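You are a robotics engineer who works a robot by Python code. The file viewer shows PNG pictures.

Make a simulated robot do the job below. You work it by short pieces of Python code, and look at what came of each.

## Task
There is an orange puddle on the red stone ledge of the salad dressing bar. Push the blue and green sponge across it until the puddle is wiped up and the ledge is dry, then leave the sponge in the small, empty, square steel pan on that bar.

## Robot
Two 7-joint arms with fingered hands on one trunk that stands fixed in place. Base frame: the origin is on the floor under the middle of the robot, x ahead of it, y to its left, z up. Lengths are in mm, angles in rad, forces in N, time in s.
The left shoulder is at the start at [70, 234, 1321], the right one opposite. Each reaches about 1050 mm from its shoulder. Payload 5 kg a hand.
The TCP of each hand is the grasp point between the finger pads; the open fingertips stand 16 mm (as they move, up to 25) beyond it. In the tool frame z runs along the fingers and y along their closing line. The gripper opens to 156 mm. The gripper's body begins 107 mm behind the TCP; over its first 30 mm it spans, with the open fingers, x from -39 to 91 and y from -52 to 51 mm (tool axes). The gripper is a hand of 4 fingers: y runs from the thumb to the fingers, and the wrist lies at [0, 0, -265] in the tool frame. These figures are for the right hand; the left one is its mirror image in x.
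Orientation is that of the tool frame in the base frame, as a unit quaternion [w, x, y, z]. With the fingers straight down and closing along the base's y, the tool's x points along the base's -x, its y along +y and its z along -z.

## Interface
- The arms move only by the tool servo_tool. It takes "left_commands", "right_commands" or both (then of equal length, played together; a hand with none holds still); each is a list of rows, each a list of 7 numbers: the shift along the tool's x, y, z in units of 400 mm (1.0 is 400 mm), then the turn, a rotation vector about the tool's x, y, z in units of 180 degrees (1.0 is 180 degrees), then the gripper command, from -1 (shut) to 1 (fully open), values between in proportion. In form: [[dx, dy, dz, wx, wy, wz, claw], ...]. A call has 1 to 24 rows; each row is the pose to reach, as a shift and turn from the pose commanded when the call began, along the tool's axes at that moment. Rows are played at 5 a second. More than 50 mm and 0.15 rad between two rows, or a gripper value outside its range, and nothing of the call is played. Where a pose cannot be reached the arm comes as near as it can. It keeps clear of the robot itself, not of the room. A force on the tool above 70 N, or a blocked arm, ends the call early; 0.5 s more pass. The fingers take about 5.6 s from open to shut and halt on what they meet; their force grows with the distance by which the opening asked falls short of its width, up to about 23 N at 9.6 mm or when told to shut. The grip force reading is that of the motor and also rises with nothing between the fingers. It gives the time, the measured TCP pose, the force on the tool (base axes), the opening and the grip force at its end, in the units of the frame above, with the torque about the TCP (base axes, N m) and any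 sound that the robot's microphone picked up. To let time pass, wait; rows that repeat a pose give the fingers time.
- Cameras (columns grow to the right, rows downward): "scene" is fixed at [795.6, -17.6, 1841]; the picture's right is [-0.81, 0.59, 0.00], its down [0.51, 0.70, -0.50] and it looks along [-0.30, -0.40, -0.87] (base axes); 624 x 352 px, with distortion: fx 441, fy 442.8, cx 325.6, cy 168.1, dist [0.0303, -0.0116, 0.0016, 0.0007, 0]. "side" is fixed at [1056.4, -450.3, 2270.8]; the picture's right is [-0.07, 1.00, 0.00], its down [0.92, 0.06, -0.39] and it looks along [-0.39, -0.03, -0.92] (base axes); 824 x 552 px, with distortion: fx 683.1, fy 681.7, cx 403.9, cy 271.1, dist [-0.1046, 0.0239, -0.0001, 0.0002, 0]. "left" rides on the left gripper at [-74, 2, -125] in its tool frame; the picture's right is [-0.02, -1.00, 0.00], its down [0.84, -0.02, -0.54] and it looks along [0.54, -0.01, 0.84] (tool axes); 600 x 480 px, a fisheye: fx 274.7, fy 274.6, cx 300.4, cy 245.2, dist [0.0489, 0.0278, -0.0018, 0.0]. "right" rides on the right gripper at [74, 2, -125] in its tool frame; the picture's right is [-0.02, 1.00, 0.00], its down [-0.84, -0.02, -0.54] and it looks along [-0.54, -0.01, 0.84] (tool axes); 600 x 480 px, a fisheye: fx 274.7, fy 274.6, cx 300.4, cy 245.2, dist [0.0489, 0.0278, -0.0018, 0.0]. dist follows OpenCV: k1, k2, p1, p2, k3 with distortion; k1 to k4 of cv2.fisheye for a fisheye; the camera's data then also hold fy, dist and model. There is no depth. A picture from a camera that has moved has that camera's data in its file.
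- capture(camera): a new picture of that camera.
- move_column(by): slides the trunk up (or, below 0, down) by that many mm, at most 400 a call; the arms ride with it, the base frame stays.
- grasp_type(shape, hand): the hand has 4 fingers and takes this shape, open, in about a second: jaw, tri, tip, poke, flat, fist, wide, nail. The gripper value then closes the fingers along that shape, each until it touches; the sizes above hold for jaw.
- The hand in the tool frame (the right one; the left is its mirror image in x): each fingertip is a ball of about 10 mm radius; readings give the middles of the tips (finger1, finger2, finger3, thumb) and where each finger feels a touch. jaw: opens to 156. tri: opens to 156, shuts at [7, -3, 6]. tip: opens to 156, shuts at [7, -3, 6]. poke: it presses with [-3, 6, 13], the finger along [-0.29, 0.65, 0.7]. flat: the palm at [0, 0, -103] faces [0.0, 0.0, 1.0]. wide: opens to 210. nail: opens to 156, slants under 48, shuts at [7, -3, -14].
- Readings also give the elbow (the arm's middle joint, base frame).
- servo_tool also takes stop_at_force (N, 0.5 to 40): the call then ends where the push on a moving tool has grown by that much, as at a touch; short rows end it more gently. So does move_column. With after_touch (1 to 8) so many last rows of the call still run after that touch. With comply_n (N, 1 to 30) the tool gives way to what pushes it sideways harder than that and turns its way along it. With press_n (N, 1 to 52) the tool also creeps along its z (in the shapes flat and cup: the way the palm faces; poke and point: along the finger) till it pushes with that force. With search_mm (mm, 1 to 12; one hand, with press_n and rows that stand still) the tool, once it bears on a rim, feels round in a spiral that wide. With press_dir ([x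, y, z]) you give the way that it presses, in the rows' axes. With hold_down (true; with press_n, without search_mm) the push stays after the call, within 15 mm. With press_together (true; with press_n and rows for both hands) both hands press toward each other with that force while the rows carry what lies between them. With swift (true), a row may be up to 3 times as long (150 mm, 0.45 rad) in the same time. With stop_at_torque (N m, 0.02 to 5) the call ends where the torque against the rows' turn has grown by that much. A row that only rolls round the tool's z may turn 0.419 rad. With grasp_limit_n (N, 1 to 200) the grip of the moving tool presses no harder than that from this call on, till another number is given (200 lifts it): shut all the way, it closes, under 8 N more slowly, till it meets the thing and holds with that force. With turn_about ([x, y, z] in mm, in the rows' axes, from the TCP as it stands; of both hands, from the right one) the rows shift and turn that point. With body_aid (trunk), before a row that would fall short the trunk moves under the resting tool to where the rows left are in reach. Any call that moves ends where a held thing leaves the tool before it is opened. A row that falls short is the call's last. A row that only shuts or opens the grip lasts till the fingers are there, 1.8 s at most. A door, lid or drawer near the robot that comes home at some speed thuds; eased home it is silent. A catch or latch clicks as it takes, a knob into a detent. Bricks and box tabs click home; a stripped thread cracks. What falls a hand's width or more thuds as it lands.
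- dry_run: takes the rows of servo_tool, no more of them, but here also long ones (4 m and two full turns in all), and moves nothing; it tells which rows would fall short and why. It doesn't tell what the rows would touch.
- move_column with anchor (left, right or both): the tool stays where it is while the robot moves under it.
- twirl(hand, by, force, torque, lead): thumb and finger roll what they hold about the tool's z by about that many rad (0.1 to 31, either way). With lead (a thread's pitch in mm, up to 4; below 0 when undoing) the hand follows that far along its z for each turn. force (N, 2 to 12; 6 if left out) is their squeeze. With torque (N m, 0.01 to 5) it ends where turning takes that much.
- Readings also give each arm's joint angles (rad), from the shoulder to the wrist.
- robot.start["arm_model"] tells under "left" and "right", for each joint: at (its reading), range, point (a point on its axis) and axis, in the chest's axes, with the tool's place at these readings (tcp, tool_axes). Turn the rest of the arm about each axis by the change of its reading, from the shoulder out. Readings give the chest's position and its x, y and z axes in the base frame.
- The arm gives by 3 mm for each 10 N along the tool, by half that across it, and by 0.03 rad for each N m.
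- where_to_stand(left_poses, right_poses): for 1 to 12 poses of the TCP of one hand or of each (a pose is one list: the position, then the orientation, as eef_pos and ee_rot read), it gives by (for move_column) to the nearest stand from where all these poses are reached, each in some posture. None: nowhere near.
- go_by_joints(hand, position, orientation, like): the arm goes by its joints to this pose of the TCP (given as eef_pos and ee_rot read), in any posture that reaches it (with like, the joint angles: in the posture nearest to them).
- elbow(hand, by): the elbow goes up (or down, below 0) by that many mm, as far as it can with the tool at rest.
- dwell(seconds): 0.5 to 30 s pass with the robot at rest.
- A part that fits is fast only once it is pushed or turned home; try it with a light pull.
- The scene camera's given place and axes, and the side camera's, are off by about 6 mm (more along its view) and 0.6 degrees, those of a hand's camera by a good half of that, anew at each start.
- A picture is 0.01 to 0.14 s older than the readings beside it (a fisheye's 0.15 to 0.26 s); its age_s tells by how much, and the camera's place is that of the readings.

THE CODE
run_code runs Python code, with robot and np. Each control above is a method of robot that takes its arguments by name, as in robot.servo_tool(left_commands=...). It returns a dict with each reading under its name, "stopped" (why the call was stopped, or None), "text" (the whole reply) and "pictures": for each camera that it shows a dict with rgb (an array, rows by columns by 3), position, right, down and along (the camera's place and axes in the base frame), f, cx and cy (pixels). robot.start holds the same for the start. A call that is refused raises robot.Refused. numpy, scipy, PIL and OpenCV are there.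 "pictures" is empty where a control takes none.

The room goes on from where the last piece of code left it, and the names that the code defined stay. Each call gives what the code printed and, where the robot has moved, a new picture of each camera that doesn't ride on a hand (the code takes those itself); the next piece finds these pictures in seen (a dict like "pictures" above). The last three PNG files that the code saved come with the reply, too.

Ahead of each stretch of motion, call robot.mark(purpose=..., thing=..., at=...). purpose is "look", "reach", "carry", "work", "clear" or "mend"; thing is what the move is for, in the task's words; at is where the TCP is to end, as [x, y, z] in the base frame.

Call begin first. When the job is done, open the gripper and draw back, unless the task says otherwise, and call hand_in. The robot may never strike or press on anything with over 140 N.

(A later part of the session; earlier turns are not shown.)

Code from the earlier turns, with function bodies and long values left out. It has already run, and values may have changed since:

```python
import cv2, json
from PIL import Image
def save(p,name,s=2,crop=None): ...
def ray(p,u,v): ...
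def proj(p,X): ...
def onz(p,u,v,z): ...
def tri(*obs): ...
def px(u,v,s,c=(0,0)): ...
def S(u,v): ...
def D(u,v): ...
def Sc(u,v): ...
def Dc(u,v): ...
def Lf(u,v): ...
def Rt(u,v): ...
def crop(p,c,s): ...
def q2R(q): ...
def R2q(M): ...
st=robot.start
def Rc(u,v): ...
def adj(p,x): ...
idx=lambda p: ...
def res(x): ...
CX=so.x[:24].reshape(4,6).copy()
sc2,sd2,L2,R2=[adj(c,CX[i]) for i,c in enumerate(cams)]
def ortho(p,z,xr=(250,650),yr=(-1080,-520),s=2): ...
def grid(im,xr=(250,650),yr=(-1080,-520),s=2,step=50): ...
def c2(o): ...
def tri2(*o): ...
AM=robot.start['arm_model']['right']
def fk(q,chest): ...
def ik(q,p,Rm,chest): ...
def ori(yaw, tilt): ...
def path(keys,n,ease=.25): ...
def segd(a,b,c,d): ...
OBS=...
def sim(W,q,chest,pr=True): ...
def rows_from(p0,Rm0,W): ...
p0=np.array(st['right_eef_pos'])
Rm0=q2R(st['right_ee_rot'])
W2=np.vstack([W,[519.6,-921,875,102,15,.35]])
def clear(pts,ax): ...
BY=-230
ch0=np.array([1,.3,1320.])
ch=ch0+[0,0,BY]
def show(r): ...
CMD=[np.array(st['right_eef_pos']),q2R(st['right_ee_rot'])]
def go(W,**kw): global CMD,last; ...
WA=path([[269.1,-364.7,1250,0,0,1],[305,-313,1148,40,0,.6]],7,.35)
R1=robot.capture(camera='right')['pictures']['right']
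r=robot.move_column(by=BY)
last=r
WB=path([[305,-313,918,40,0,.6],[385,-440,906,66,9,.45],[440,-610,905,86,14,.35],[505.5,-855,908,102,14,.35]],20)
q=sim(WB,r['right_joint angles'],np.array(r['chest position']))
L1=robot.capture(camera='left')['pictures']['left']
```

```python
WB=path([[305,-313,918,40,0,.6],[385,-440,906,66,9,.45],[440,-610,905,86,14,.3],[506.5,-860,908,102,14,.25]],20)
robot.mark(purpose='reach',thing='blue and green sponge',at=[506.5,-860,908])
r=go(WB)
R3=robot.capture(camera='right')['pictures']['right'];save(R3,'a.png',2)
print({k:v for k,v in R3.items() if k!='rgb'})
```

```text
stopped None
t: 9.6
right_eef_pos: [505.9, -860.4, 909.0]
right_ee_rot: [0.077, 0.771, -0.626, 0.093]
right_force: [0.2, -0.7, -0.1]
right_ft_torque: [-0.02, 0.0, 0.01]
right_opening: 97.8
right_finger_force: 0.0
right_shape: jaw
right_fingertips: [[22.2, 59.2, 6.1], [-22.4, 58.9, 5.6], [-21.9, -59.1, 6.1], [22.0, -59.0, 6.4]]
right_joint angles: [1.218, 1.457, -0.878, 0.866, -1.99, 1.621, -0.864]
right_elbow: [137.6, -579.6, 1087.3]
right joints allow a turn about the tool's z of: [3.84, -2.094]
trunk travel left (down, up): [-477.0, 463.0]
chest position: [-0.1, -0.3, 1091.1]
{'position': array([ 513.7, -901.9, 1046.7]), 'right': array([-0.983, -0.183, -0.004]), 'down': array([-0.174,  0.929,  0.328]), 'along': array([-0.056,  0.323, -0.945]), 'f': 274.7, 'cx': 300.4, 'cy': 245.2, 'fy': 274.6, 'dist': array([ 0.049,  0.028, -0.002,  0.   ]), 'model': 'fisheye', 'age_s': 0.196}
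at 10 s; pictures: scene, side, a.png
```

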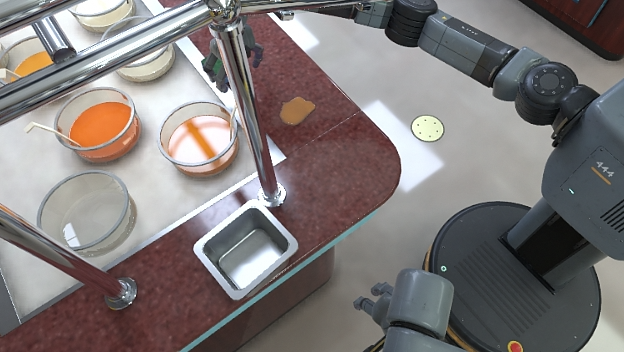

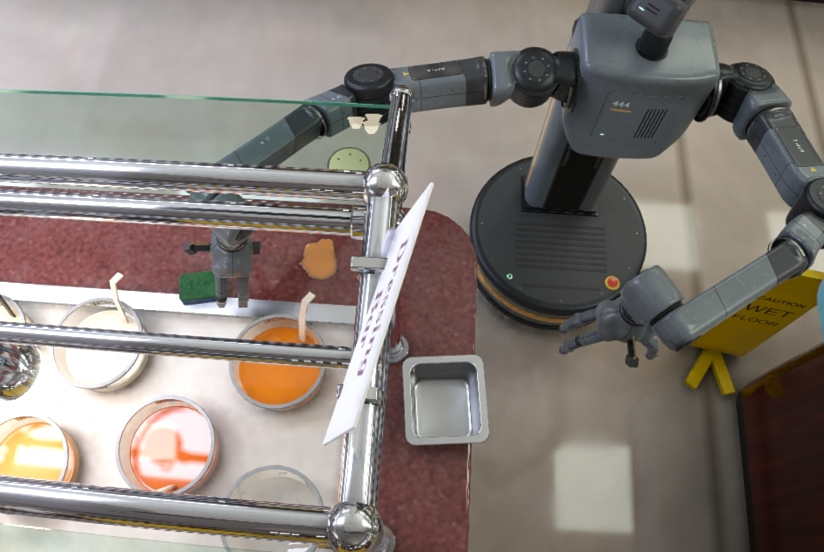

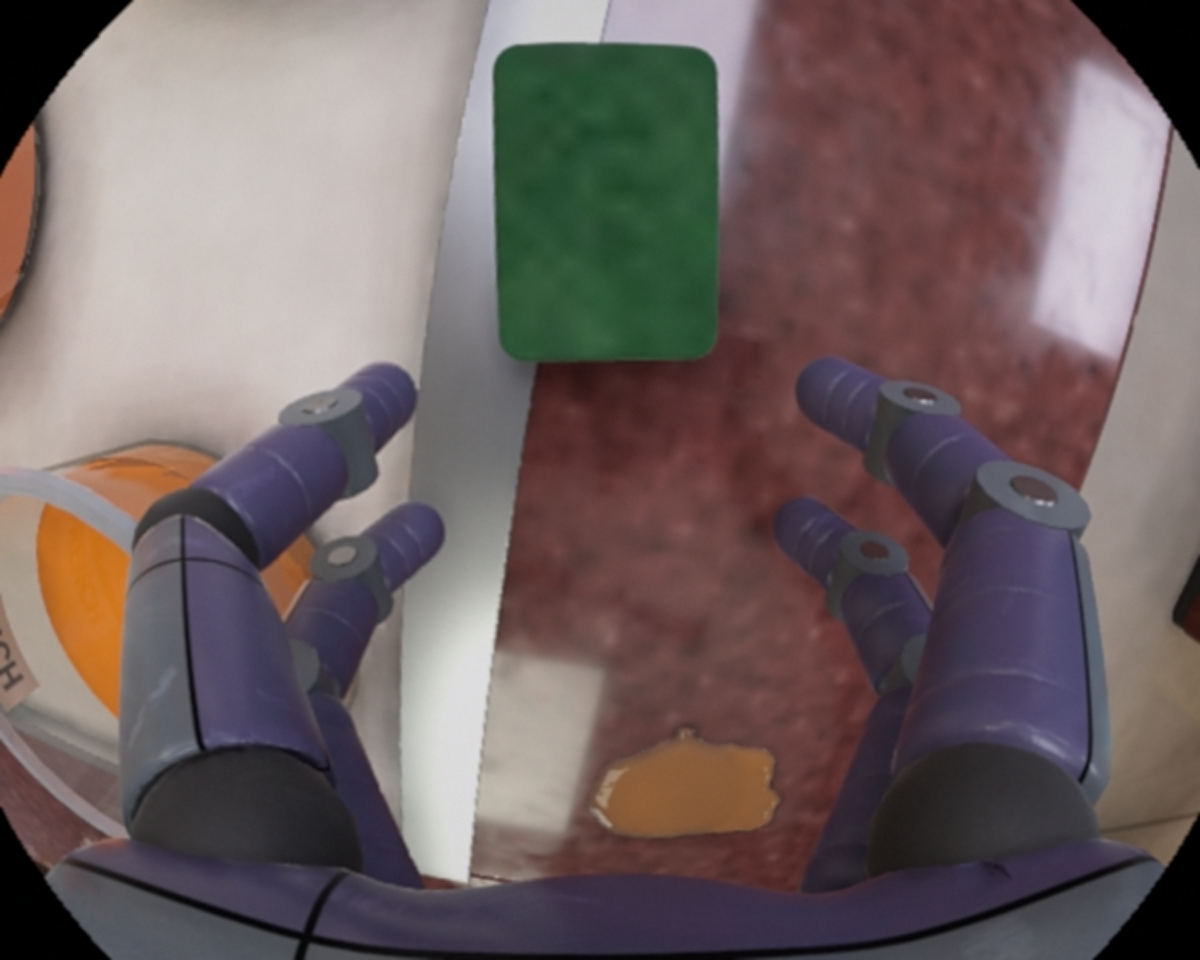

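```python
Rs=q2R(st['right_ee_rot'])
def radj(p,r):
    M=q2R(r['right_ee_rot'])@Rs.T
    return adj(p,np.r_[M@CX[3,:3],M@CX[3,3:]])
R3a=radj(R3,last);r3=last
for nm,p in(('raw',R3),('adj',R3a)):
    c=np.array([onz(p,*px(u,v,2),880) for u,v in[(493,80),(498,335),(717,80),(718,335),(530,43),(680,45),(530,361),(685,361)]])
    print(nm,c.round(1))
    print('w',np.linalg.norm(c[:2].mean(0)-c[2:4].mean(0)),'l',np.linalg.norm(c[4:6].mean(0)-c[6:].mean(0)),'c',c[4:].mean(0),c[:4].mean(0),np.degrees(np.arctan2(*(c[1]+c[3]-c[0]-c[2])[[1,0]])))
    print('strip',[onz(p,*px(u,v,2),850).round(1) for u,v in[(607,10),(536,370),(498,630),(472,860)]],'edge',[onz(p,*px(u,v,2),850).round(1) for u,v in[(1171,130),(1090,485)]],'spike',onz(p,*px(687,731,2),850))
print(tri((R3a,*px(497,50,2)),c2(Dc(125,512)),c2(Sc(150,222))),tri((R3a,*px(505,355,2)),c2(Dc(370,485)),c2(Sc(290,335))))
# finger joints in tool frame, on planes x=const
Rm=q2R(last['right_ee_rot']);pp=np.array(last['right_eef_pos'])
def intool(p,u,v,x,Rm=Rm,pp=pp):
    o,d=ray(p,*px(u,v,2));o=Rm.T@(o-pp);d=Rm.T@d;return (o+d*(x-o[0])/d[0]).round(1)
print('tip',intool(R3a,828,392,22),intool(R3a,385,396,22))
print('dip',intool(R3a,920,396,33),intool(R3a,320,405,33),'outer',intool(R3a,960,405,33))
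print('pip',intool(R3a,1033,490,35),'outer',intool(R3a,1090,515,35),intool(R3a,135,530,33),intool(R3a,120,700,33))
# pan
for nm,pts_ in dict(outer=[(805,735),(811,870),(830,714),(945,710),(968,730),(978,865),(832,890),(958,885)],inner=[(821,745),(825,855),(840,727),(935,723),(955,742),(962,852),(845,874),(945,870)]).items():
    c=np.array([onz(sd2,*D(u,v)[1:],949) for u,v in pts_])
    print(nm,'wy',np.linalg.norm(c[:2].mean(0)-c[4:6].mean(0)),'wx',np.linalg.norm(c[2:4].mean(0)-c[6:].mean(0)),c.mean(0),np.degrees(np.arctan2(*(c[1]+c[5]-c[0]-c[4])[[1,0]])))
xr,yr=(640,860),(-490,-270)
Image.fromarray(np.hstack([grid(ortho(p,949,xr,yr,2.5),xr,yr,2.5) for p in(sd2,sc2,L2)])).save('a.png')
Image.fromarray(np.hstack([grid(ortho(p,852,xr,yr,2.5),xr,yr,2.5) for p in(sd2,sc2,L2)])).save('b.png')
```

```text
raw [[ 558.3 -964.6  880. ]
 [ 543.5 -888.1  880. ]
 [ 493.7 -976.7  880. ]
 [ 478.2 -900.4  880. ]
 [ 549.7 -977.7  880. ]
 [ 506.4 -985.2  880. ]
 [ 532.6 -881.9  880. ]
 [ 486.4 -890.5  880. ]]
w 66.06193360590001 l 97.03289198198645 c [ 518.772 -933.827  880.   ] [ 518.436 -932.454  880.   ] 101.23460195531773
strip [array([  532.2, -1008.3,   850. ]), array([ 533.3, -875.4,  850. ]), array([ 534. , -764.4,  850. ]), array([ 535.7, -587.5,  850. ])] edge [array([  279. , -1053.2,   850. ]), array([ 272.6, -880.6,  850. ])] spike [ 439.13  -722.075  850.   ]
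adj [[ 559.3 -964.5  880. ]
 [ 543.5 -889.3  880. ]
 [ 495.6 -977.5  880. ]
 [ 479.4 -902.2  880. ]
 [ 551.  -977.7  880. ]
 [ 508.2 -985.7  880. ]
 [ 532.7 -883.3  880. ]
 [ 487.4 -892.4  880. ]]
w 65.20350363921007 l 95.90139752446463 c [ 519.812 -934.76   880.   ] [ 519.434 -933.379  880.   ] 102.00108922193512
strip [array([  534. , -1008.7,   850. ]), array([ 533.2, -877.1,  850. ]), array([ 532.3, -768.1,  850. ]), array([ 531.5, -596.7,  850. ])] edge [array([  281.6, -1058. ,   850. ]), array([ 274.5, -885.6,  850. ])] spike [ 438.593 -727.761  850.   ]
(array([ 559.8, -971.6,  878.4]), [3.0, 2.2, 0.9]) (array([ 541.9, -882.7,  876.1]), [1.1, 1.7, 1.5])
tip [22.  58.8  6.6] [ 22.  -56.7   6.4]
dip [ 33.   68.3 -20.7] [ 33.  -58.4 -23.7] outer [ 33.   76.5 -24.7]
pip [ 35.   66.6 -61.5] outer [ 35.   73.2 -68.6] [ 33.  -71.8 -67.5] [ 33.  -50.2 -96.7]
outer wy 161.65202304674202 wx 174.44988424791552 [ 752.216 -382.387  949.   ] 6.1326998936072314
inner wy 132.72072935809734 wx 146.1905846570382 [ 751.295 -382.34   949.   ] 5.605737263836555
at 10 s; pictures: a.png, b.png
```

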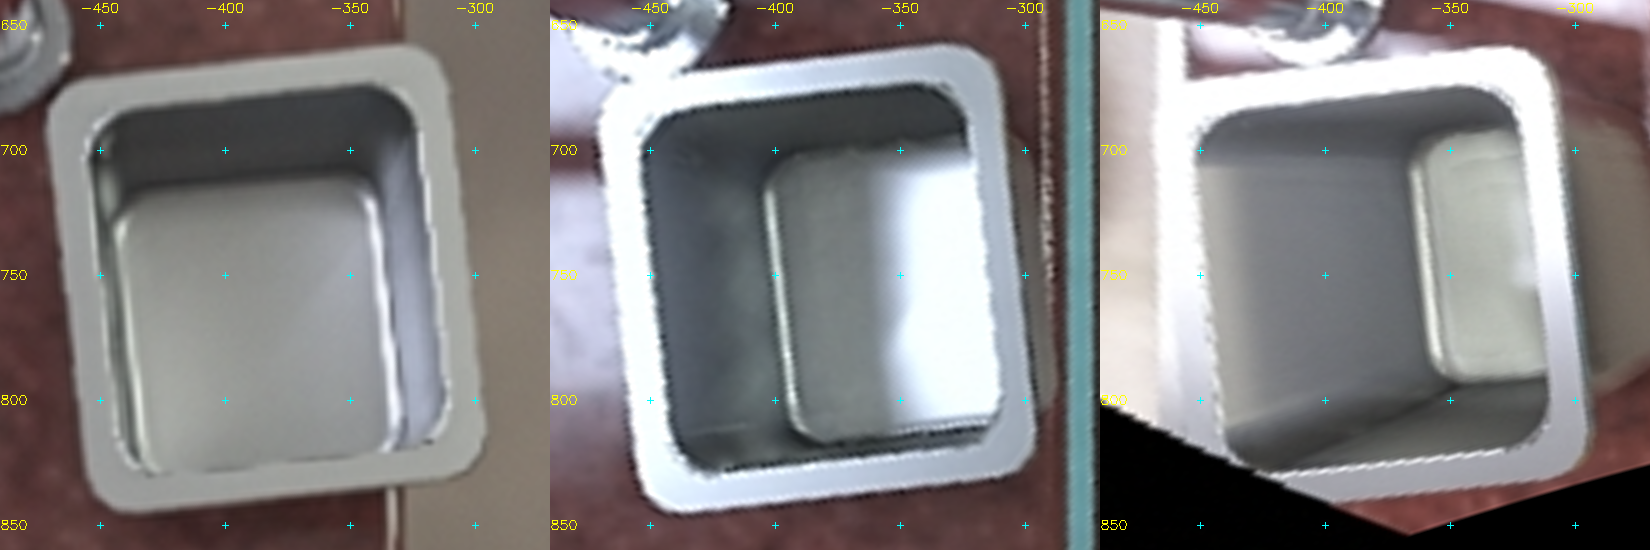

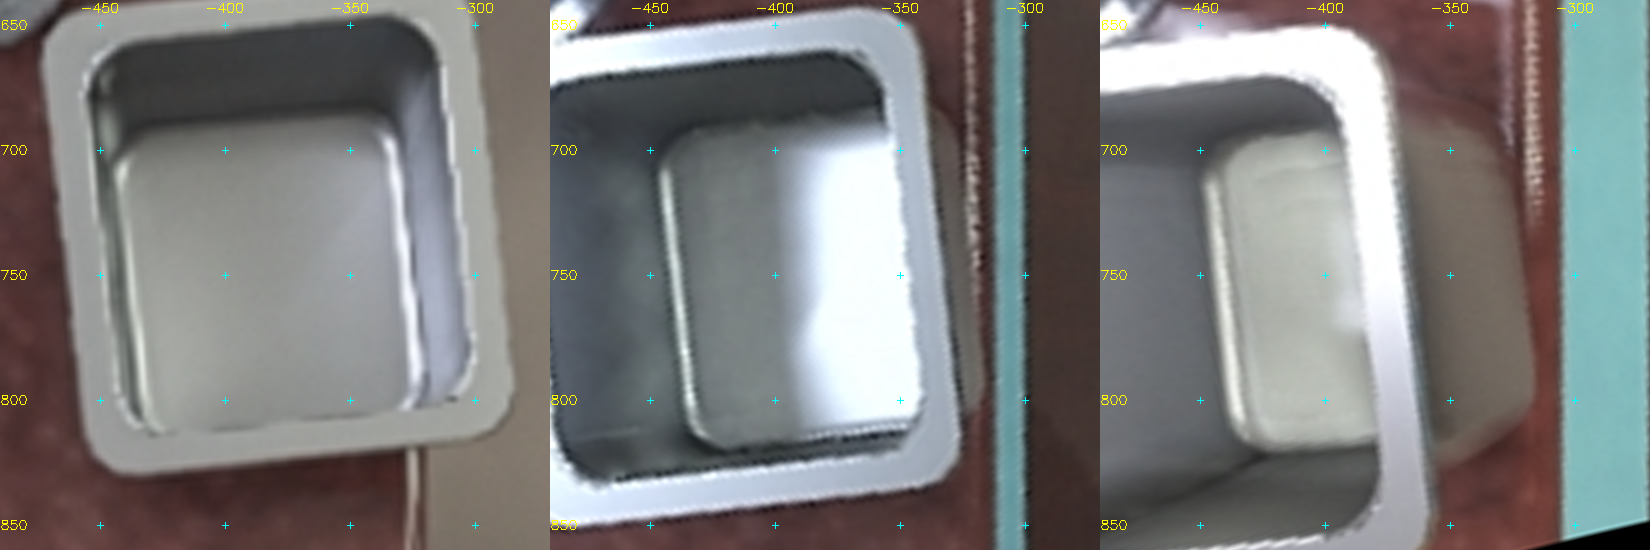

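```python
robot.mark(purpose='reach',thing='blue and green sponge',at=[518,-923.5,875])
WC=path([[506.5,-860,908,102,14,.25],[514,-903,898,102,14,.2],[518,-923.5,875,102,14,.08]],6,.35)
print(robot.dry_run(right_commands=rows_from(*CMD,WC))['text'])
r=go(WC)
if not r['stopped'] and np.linalg.norm(r['right_force'])<4:
    r=go(np.array([[518,-923.5,875,102,14,-1]]),grasp_limit_n=20)
R4=robot.capture(camera='right')['pictures']['right'];save(R4,'a.png',2)
```

```text
every row is in reach
right fingertips at the last pose, as now bent (base frame): [[464.0, -957.0, 875.0], [455.0, -916.0, 864.0], [570.0, -891.0, 864.0], [579.0, -933.0, 875.0]]
stopped None
t: 11.3
right_eef_pos: [516.6, -921.6, 875.1]
right_ee_rot: [0.077, 0.771, -0.626, 0.093]
right_force: [-0.6, -0.6, 0.6]
right_ft_torque: [0.03, -0.03, -0.02]
right_opening: 83.2
right_finger_force: 0.0
right_shape: jaw
right_fingertips: [[21.7, 50.8, 6.2], [-22.3, 50.6, 6.5], [-21.8, -49.9, 5.7], [21.9, -51.9, 6.0]]
right_touch: [-, -, [-27.6, -52.1, 17.2], -]
right_joint angles: [1.386, 1.248, -0.85, 0.429, -2.21, 1.52, -1.096]
right_elbow: [206.2, -557.7, 1087.3]
right joints allow a turn about the tool's z of: [4.014, -1.92]
trunk travel left (down, up): [-477.0, 463.0]
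chest position: [-0.4, -0.1, 1091.2]
stopped None
t: 14.8
right_eef_pos: [516.8, -921.9, 874.7]
right_ee_rot: [0.078, 0.771, -0.626, 0.094]
right_force: [0.0, 0.2, -0.3]
right_mean force: [-0.21, 0.14, 1.2]
right_ft_torque: [-0.04, 0.01, 0.01]
right_opening: 36.2
right_finger_force: 19.9
right_shape: jaw
right_fingertips: [[22.0, 13.2, 2.1], [-21.9, 10.6, 1.7], [-22.1, -24.4, 3.1], [21.9, -25.0, 3.5]]
right_joint angles: [1.384, 1.248, -0.85, 0.433, -2.21, 1.518, -1.093]
right_elbow: [206.7, -559.7, 1086.5]
right joints allow a turn about the tool's z of: [4.014, -1.92]
trunk travel left (down, up): [-477.0, 463.0]
chest position: [-0.2, -0.2, 1091.1]
at 15 s; pictures: scene, side, a.png
```

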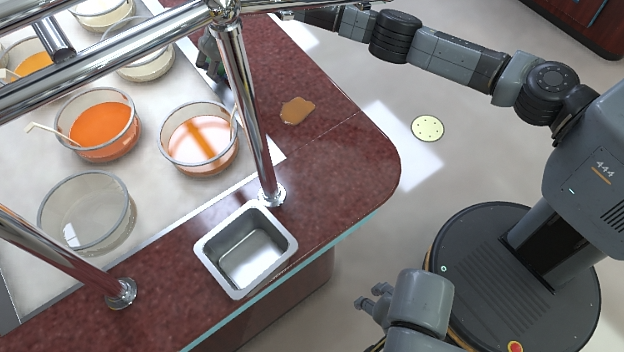

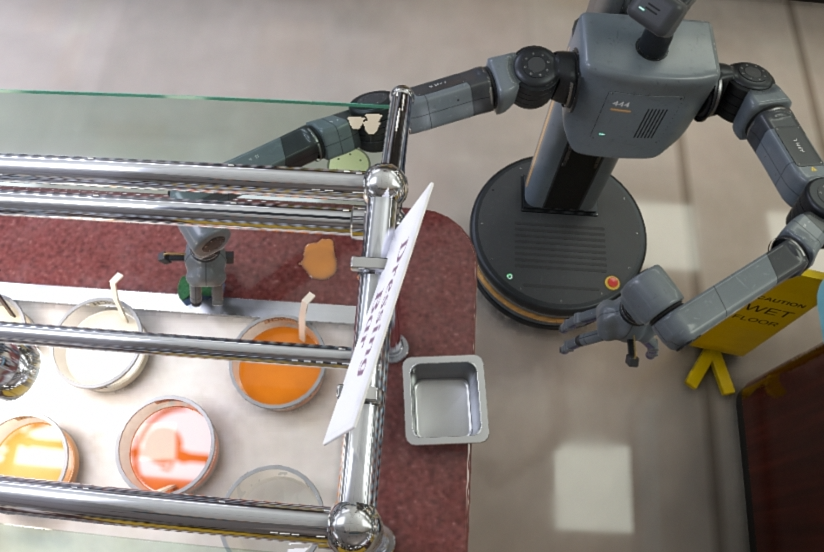

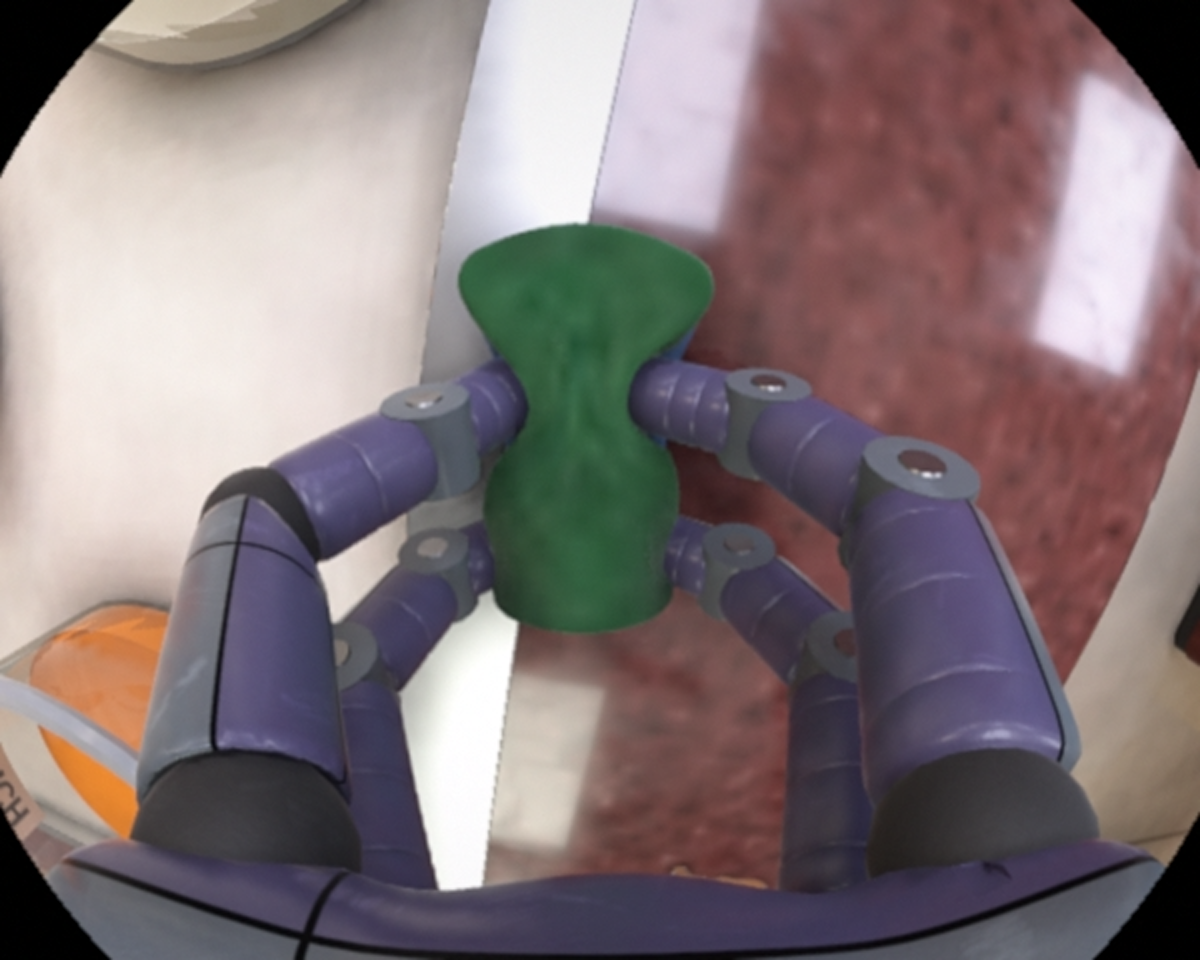

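```python
robot.mark(purpose='carry',thing='blue and green sponge',at=[447,-785,878])
WD=path([[518,-923.5,875,102,14,-1],[500,-895,882,100,14,-1],[460,-825,883,93,14,-1],[447,-785,878,90,14,-1]],9,.35)
r=go(WD,grasp_limit_n=8)
R5=robot.capture(camera='right')['pictures']['right'];save(R5,'a.png',2)
```

```text
stopped None
t: 17.2
right_eef_pos: [445.5, -785.2, 877.5]
right_ee_rot: [-0.087, -0.701, 0.703, -0.085]
right_force: [-0.7, 0.1, 0.1]
right_ft_torque: [0.0, -0.02, 0.0]
right_opening: 27.1
right_finger_force: 7.6
right_shape: jaw
right_fingertips: [[22.9, 17.6, 6.5], [-22.0, 15.0, 6.4], [-22.1, -27.2, 5.9], [22.0, -26.0, 5.9]]
right_joint angles: [1.094, 1.759, -1.061, 1.33, -1.721, 1.534, -0.407]
right_elbow: [43.5, -585.6, 1123.0]
right joints allow a turn about the tool's z of: [3.316, -2.443]
trunk travel left (down, up): [-477.0, 463.0]
chest position: [0.3, 0.1, 1091.9]
at 17 s; pictures: scene, side, a.png
```

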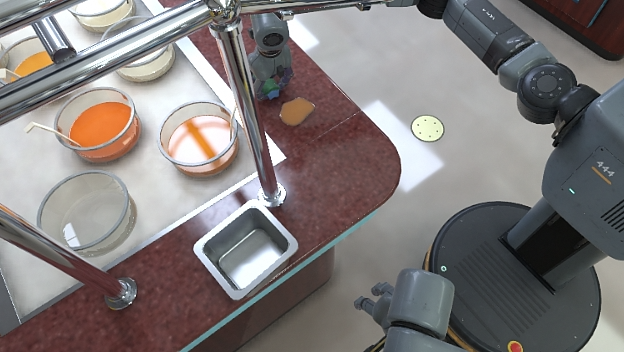

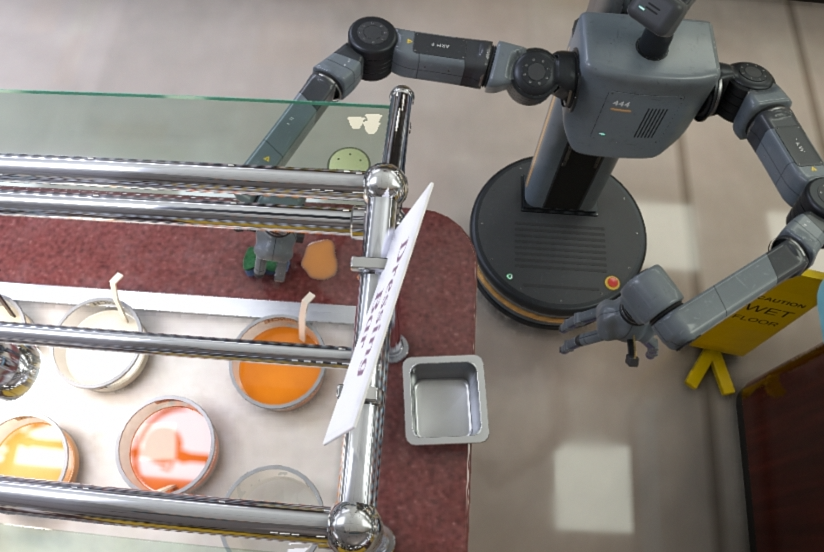

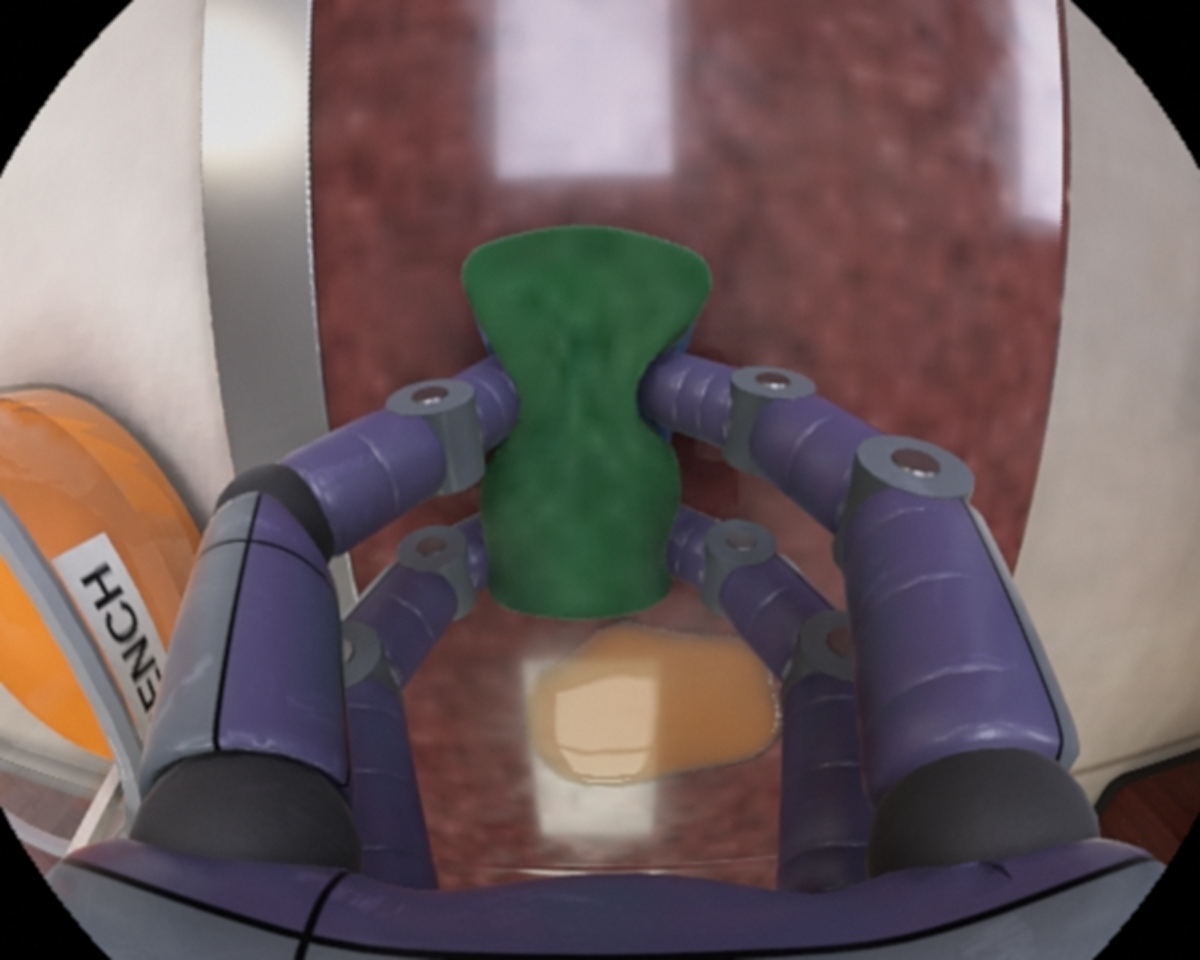

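```python
def fixed():
    a=adj(robot.capture(camera='scene')['pictures']['scene'],CX[0]);b=adj(robot.capture(camera='side')['pictures']['side'],CX[1]);return a,b
def maps(name='b.png',xr=(320,540),yr=(-850,-530),s=2.5):
    a,b=fixed();h=radj(robot.capture(camera='right')['pictures']['right'],last)
    ims=[grid(ortho(p,850,xr,yr,s),xr,yr,s) for p in(b,a,h)]
    z=cv2.resize(np.ascontiguousarray(a['rgb'][55:165,220:380]),ims[0].shape[1::-1],interpolation=cv2.INTER_CUBIC)
    Image.fromarray(np.vstack([np.hstack(ims[:2]),np.hstack([ims[2],z])])).save(name)
    save(h,'a.png',2)
    return a,b,h
_=maps()
```

```text
at 17 s; pictures: b.png, a.png
```

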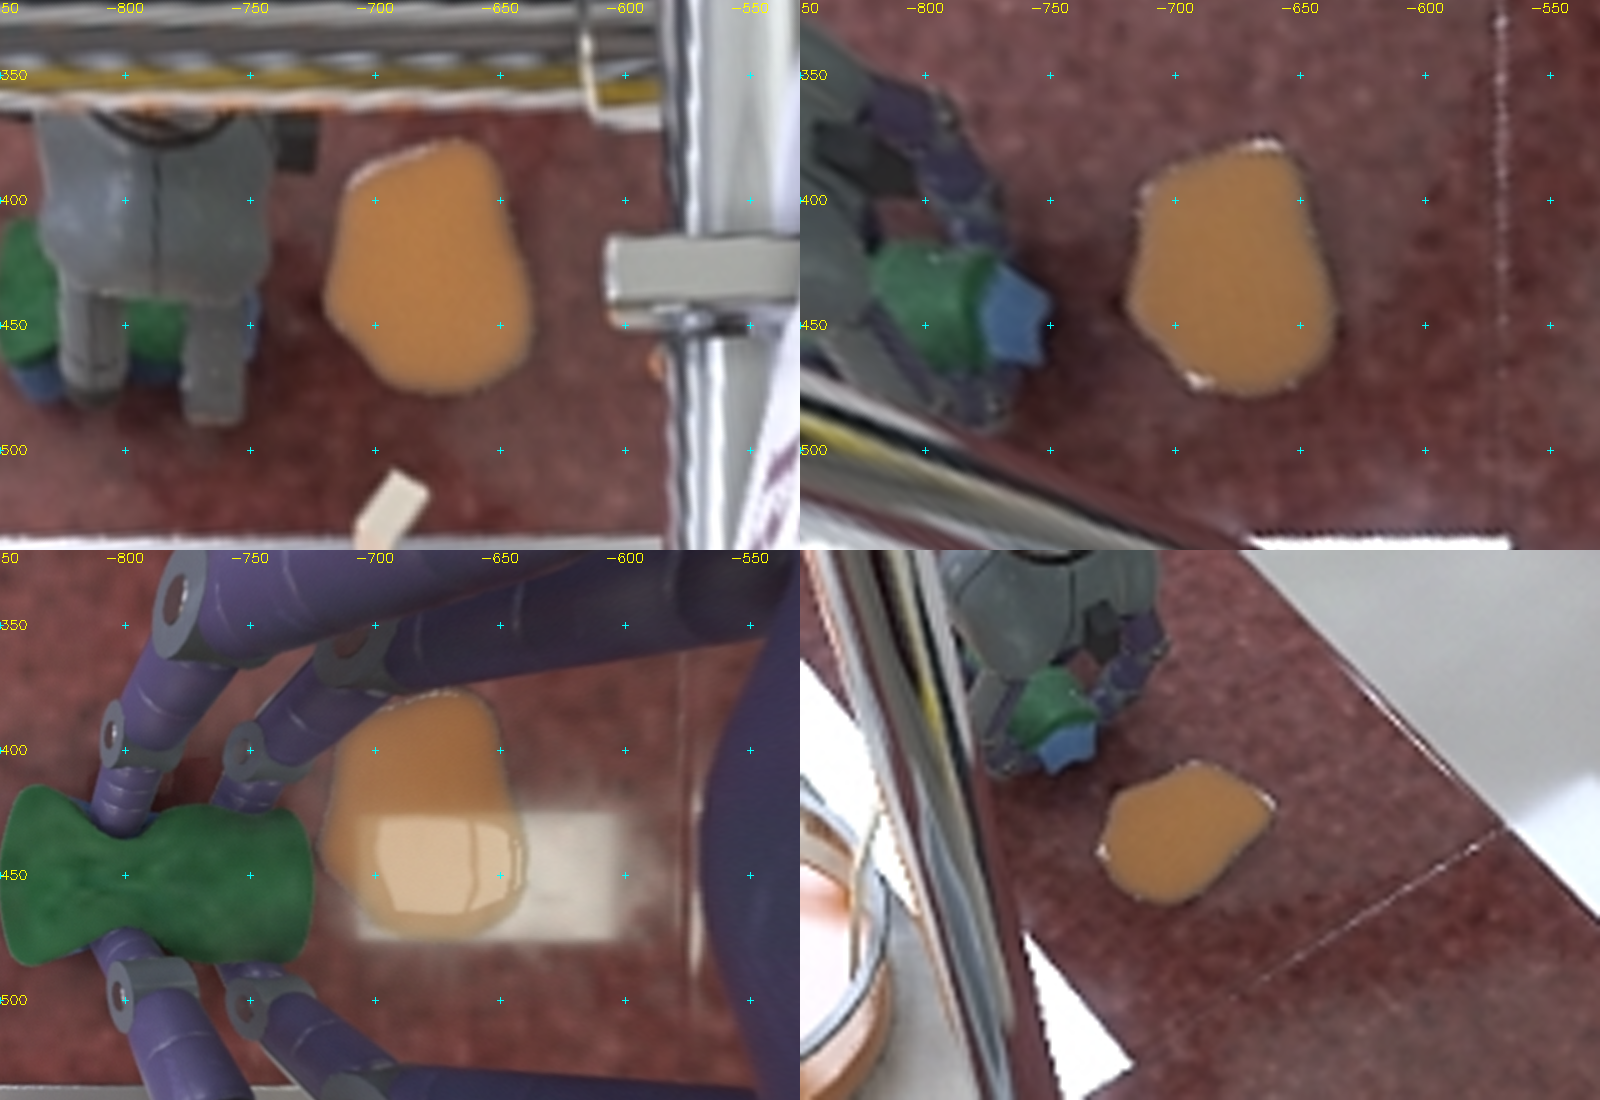

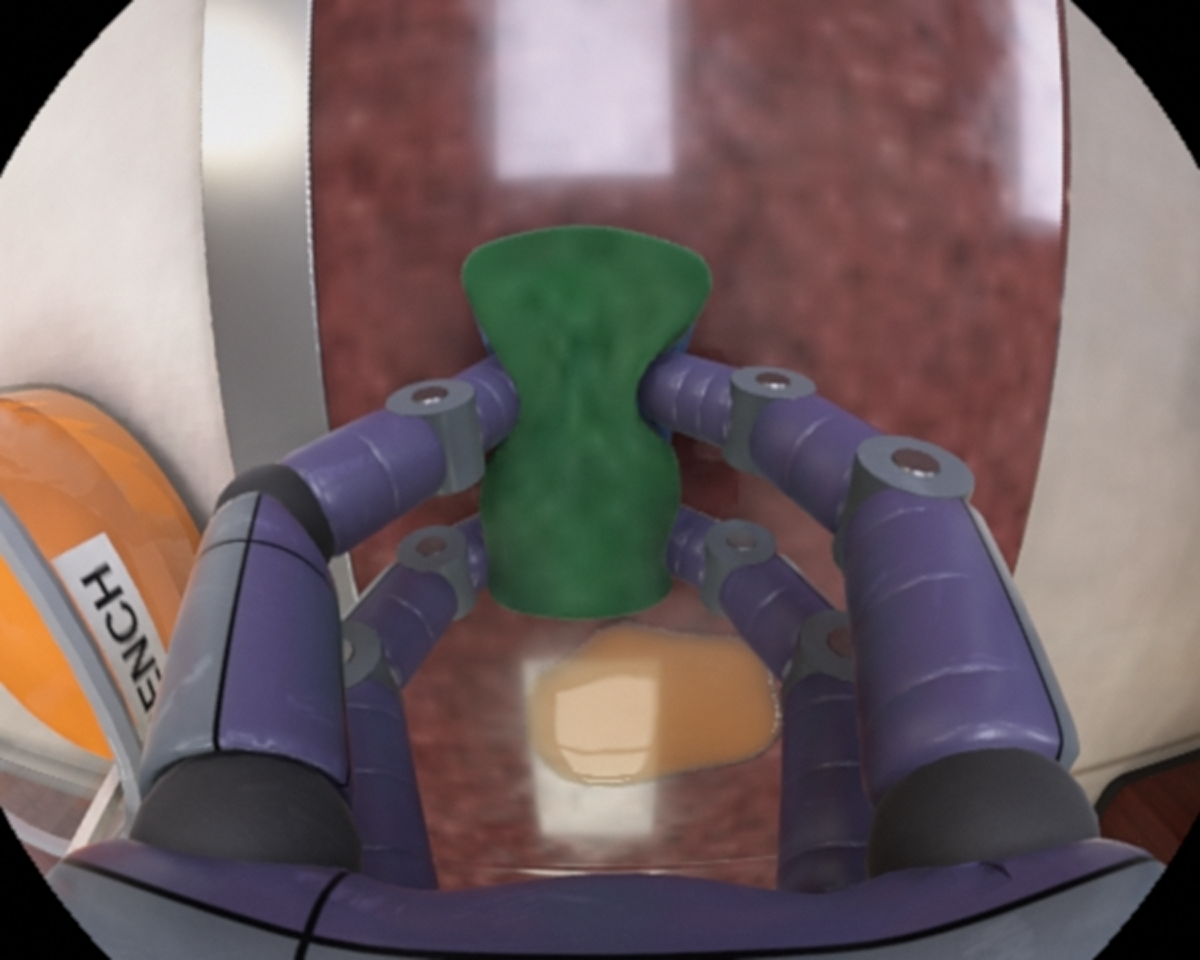

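```python
robot.mark(purpose='work',thing='orange puddle',at=[452,-765,874])
G=2*42/156-1
W=np.array([[449,-781,876,90,14,-.58],[451,-773,874.5,90,14,-.5],[452,-767,874,90,14,G],[452,-765,874,90,14,G]])
r=go(W)
_=maps()
```

```text
stopped None
t: 18.5
right_eef_pos: [452.0, -764.1, 875.6]
right_ee_rot: [-0.086, -0.701, 0.703, -0.084]
right_force: [-0.3, 0.3, 1.2]
right_ft_torque: [-0.04, 0.02, 0.02]
right_opening: 45.6
right_finger_force: 7.7
right_shape: jaw
right_fingertips: [[22.3, 35.1, 6.5], [-22.2, 34.7, 5.4], [-21.9, -32.3, 7.0], [21.1, -31.9, 6.9]]
right_joint angles: [1.086, 1.761, -1.059, 1.381, -1.719, 1.536, -0.356]
right_elbow: [43.5, -585.6, 1123.0]
right joints allow a turn about the tool's z of: [3.316, -2.618]
trunk travel left (down, up): [-477.0, 463.0]
chest position: [-0.2, 0.1, 1091.9]
at 19 s; pictures: scene, side, b.png, a.png
```

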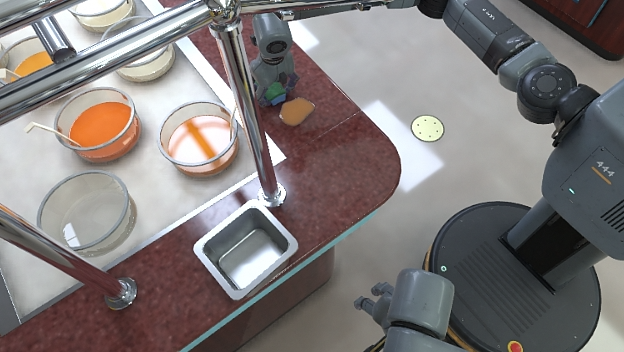

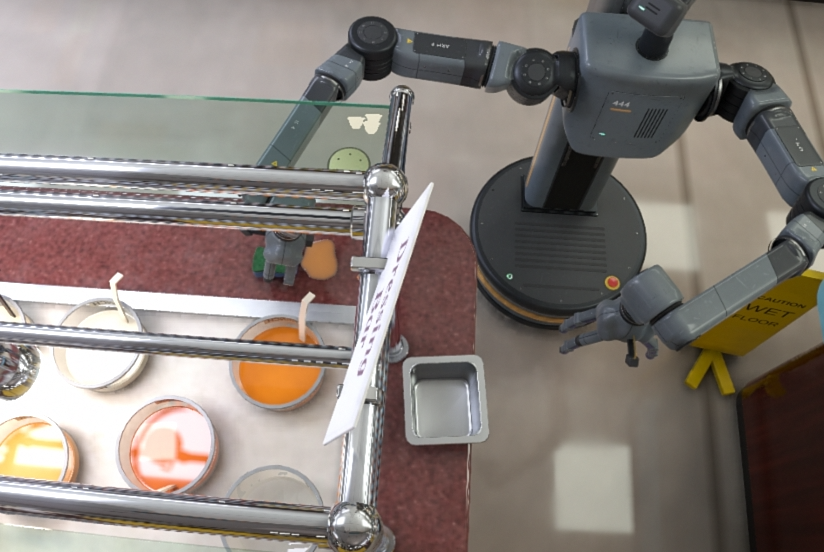

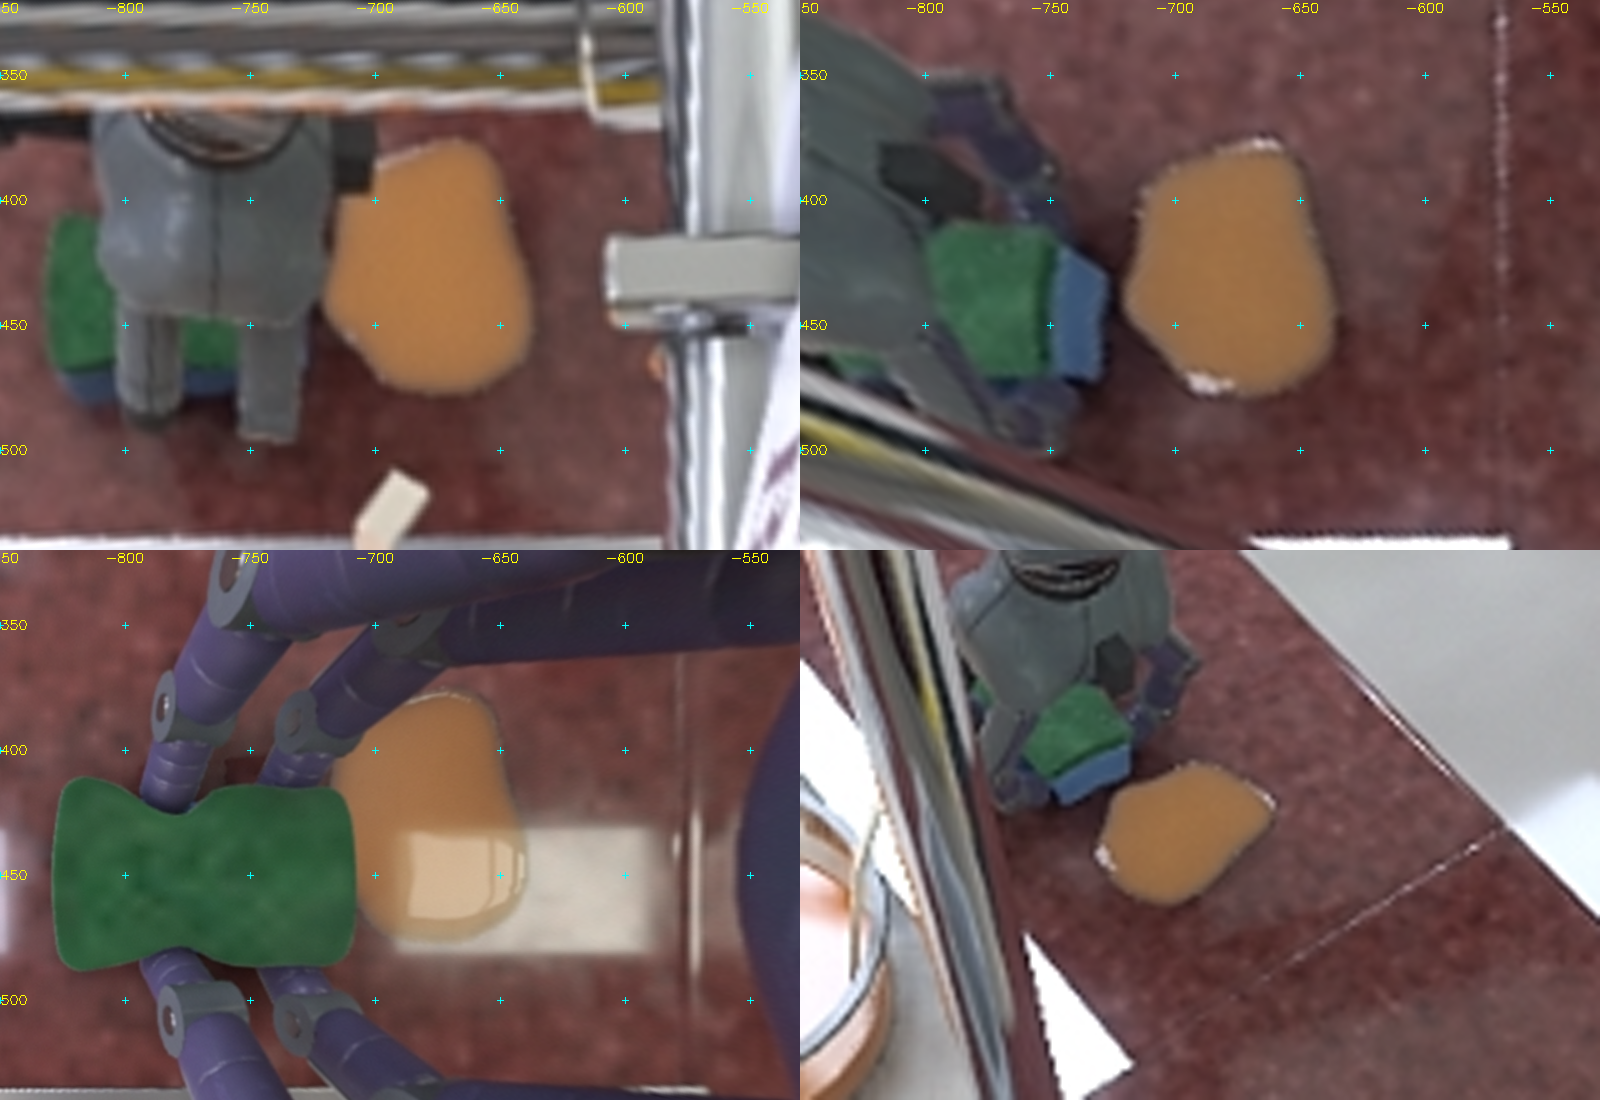

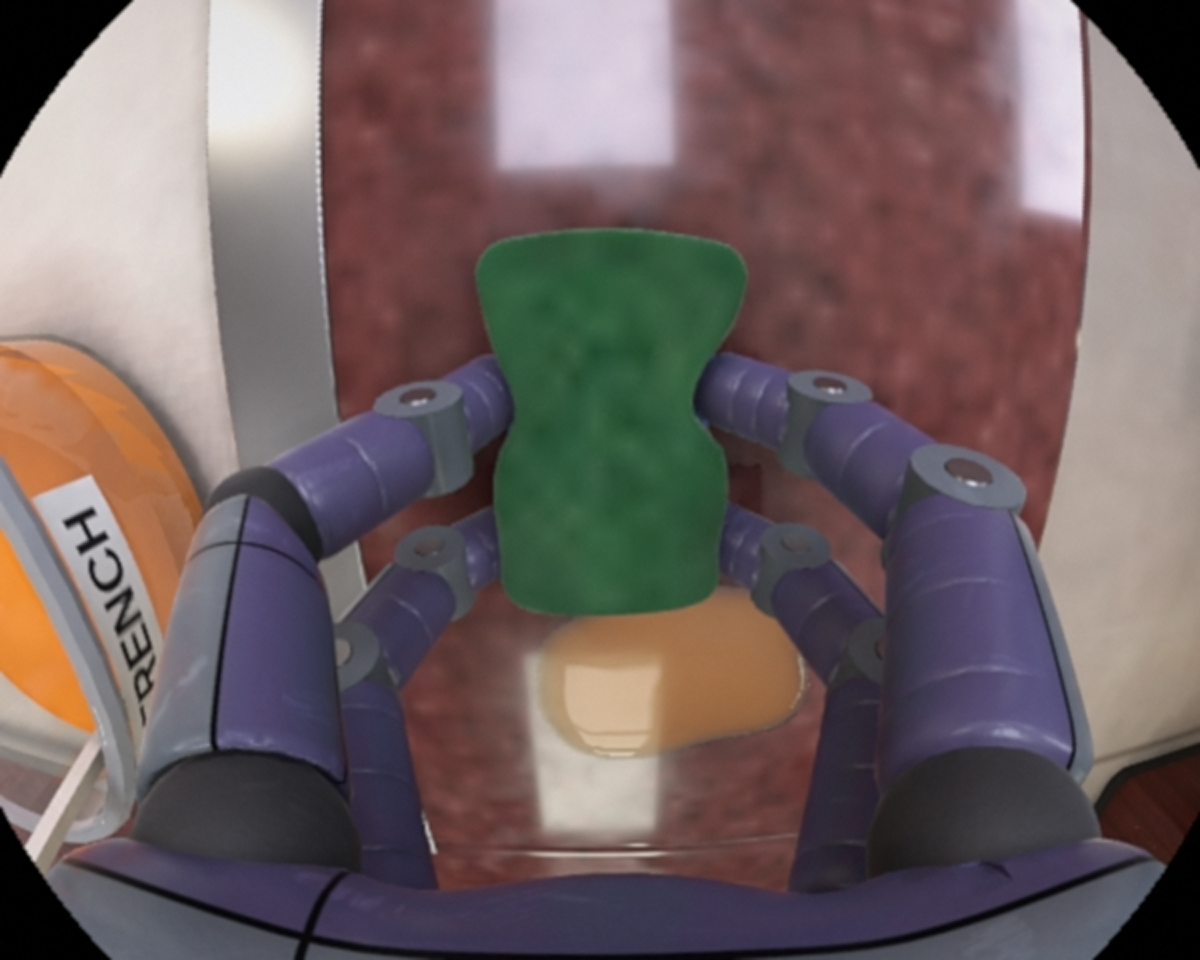

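```python
robot.mark(purpose='work',thing='orange puddle',at=[455,-585,872])
W=path([[452,-765,874,90,14,G],[457,-748,871.7,90,13.5,G],[458,-670,871.7,90,13.5,G],[455,-585,871.7,90,13.5,G]],18,.15)
r=go(W)
_=maps()
```

```text
stopped None
t: 22.9
right_eef_pos: [453.8, -583.4, 874.3]
right_ee_rot: [-0.083, -0.701, 0.703, -0.083]
right_force: [-1.1, -0.8, 1.9]
right_ft_torque: [-0.03, -0.04, 0.03]
right_opening: 43.2
right_finger_force: 2.3
right_shape: jaw
right_fingertips: [[21.4, 34.1, 5.8], [-21.8, 33.0, 5.7], [-22.7, -29.9, 6.7], [22.4, -30.6, 6.9]]
right_touch: [-, -, [-27.5, -30.0, 17.2], -]
right_joint angles: [1.08, 1.792, -1.026, 1.826, -1.691, 1.62, 0.056]
right_elbow: [35.8, -583.8, 1126.8]
right joints allow a turn about the tool's z of: [2.793, -2.967]
trunk travel left (down, up): [-477.0, 463.0]
chest position: [1.5, -0.5, 1089.6]
at 23 s; pictures: scene, side, b.png, a.png
```

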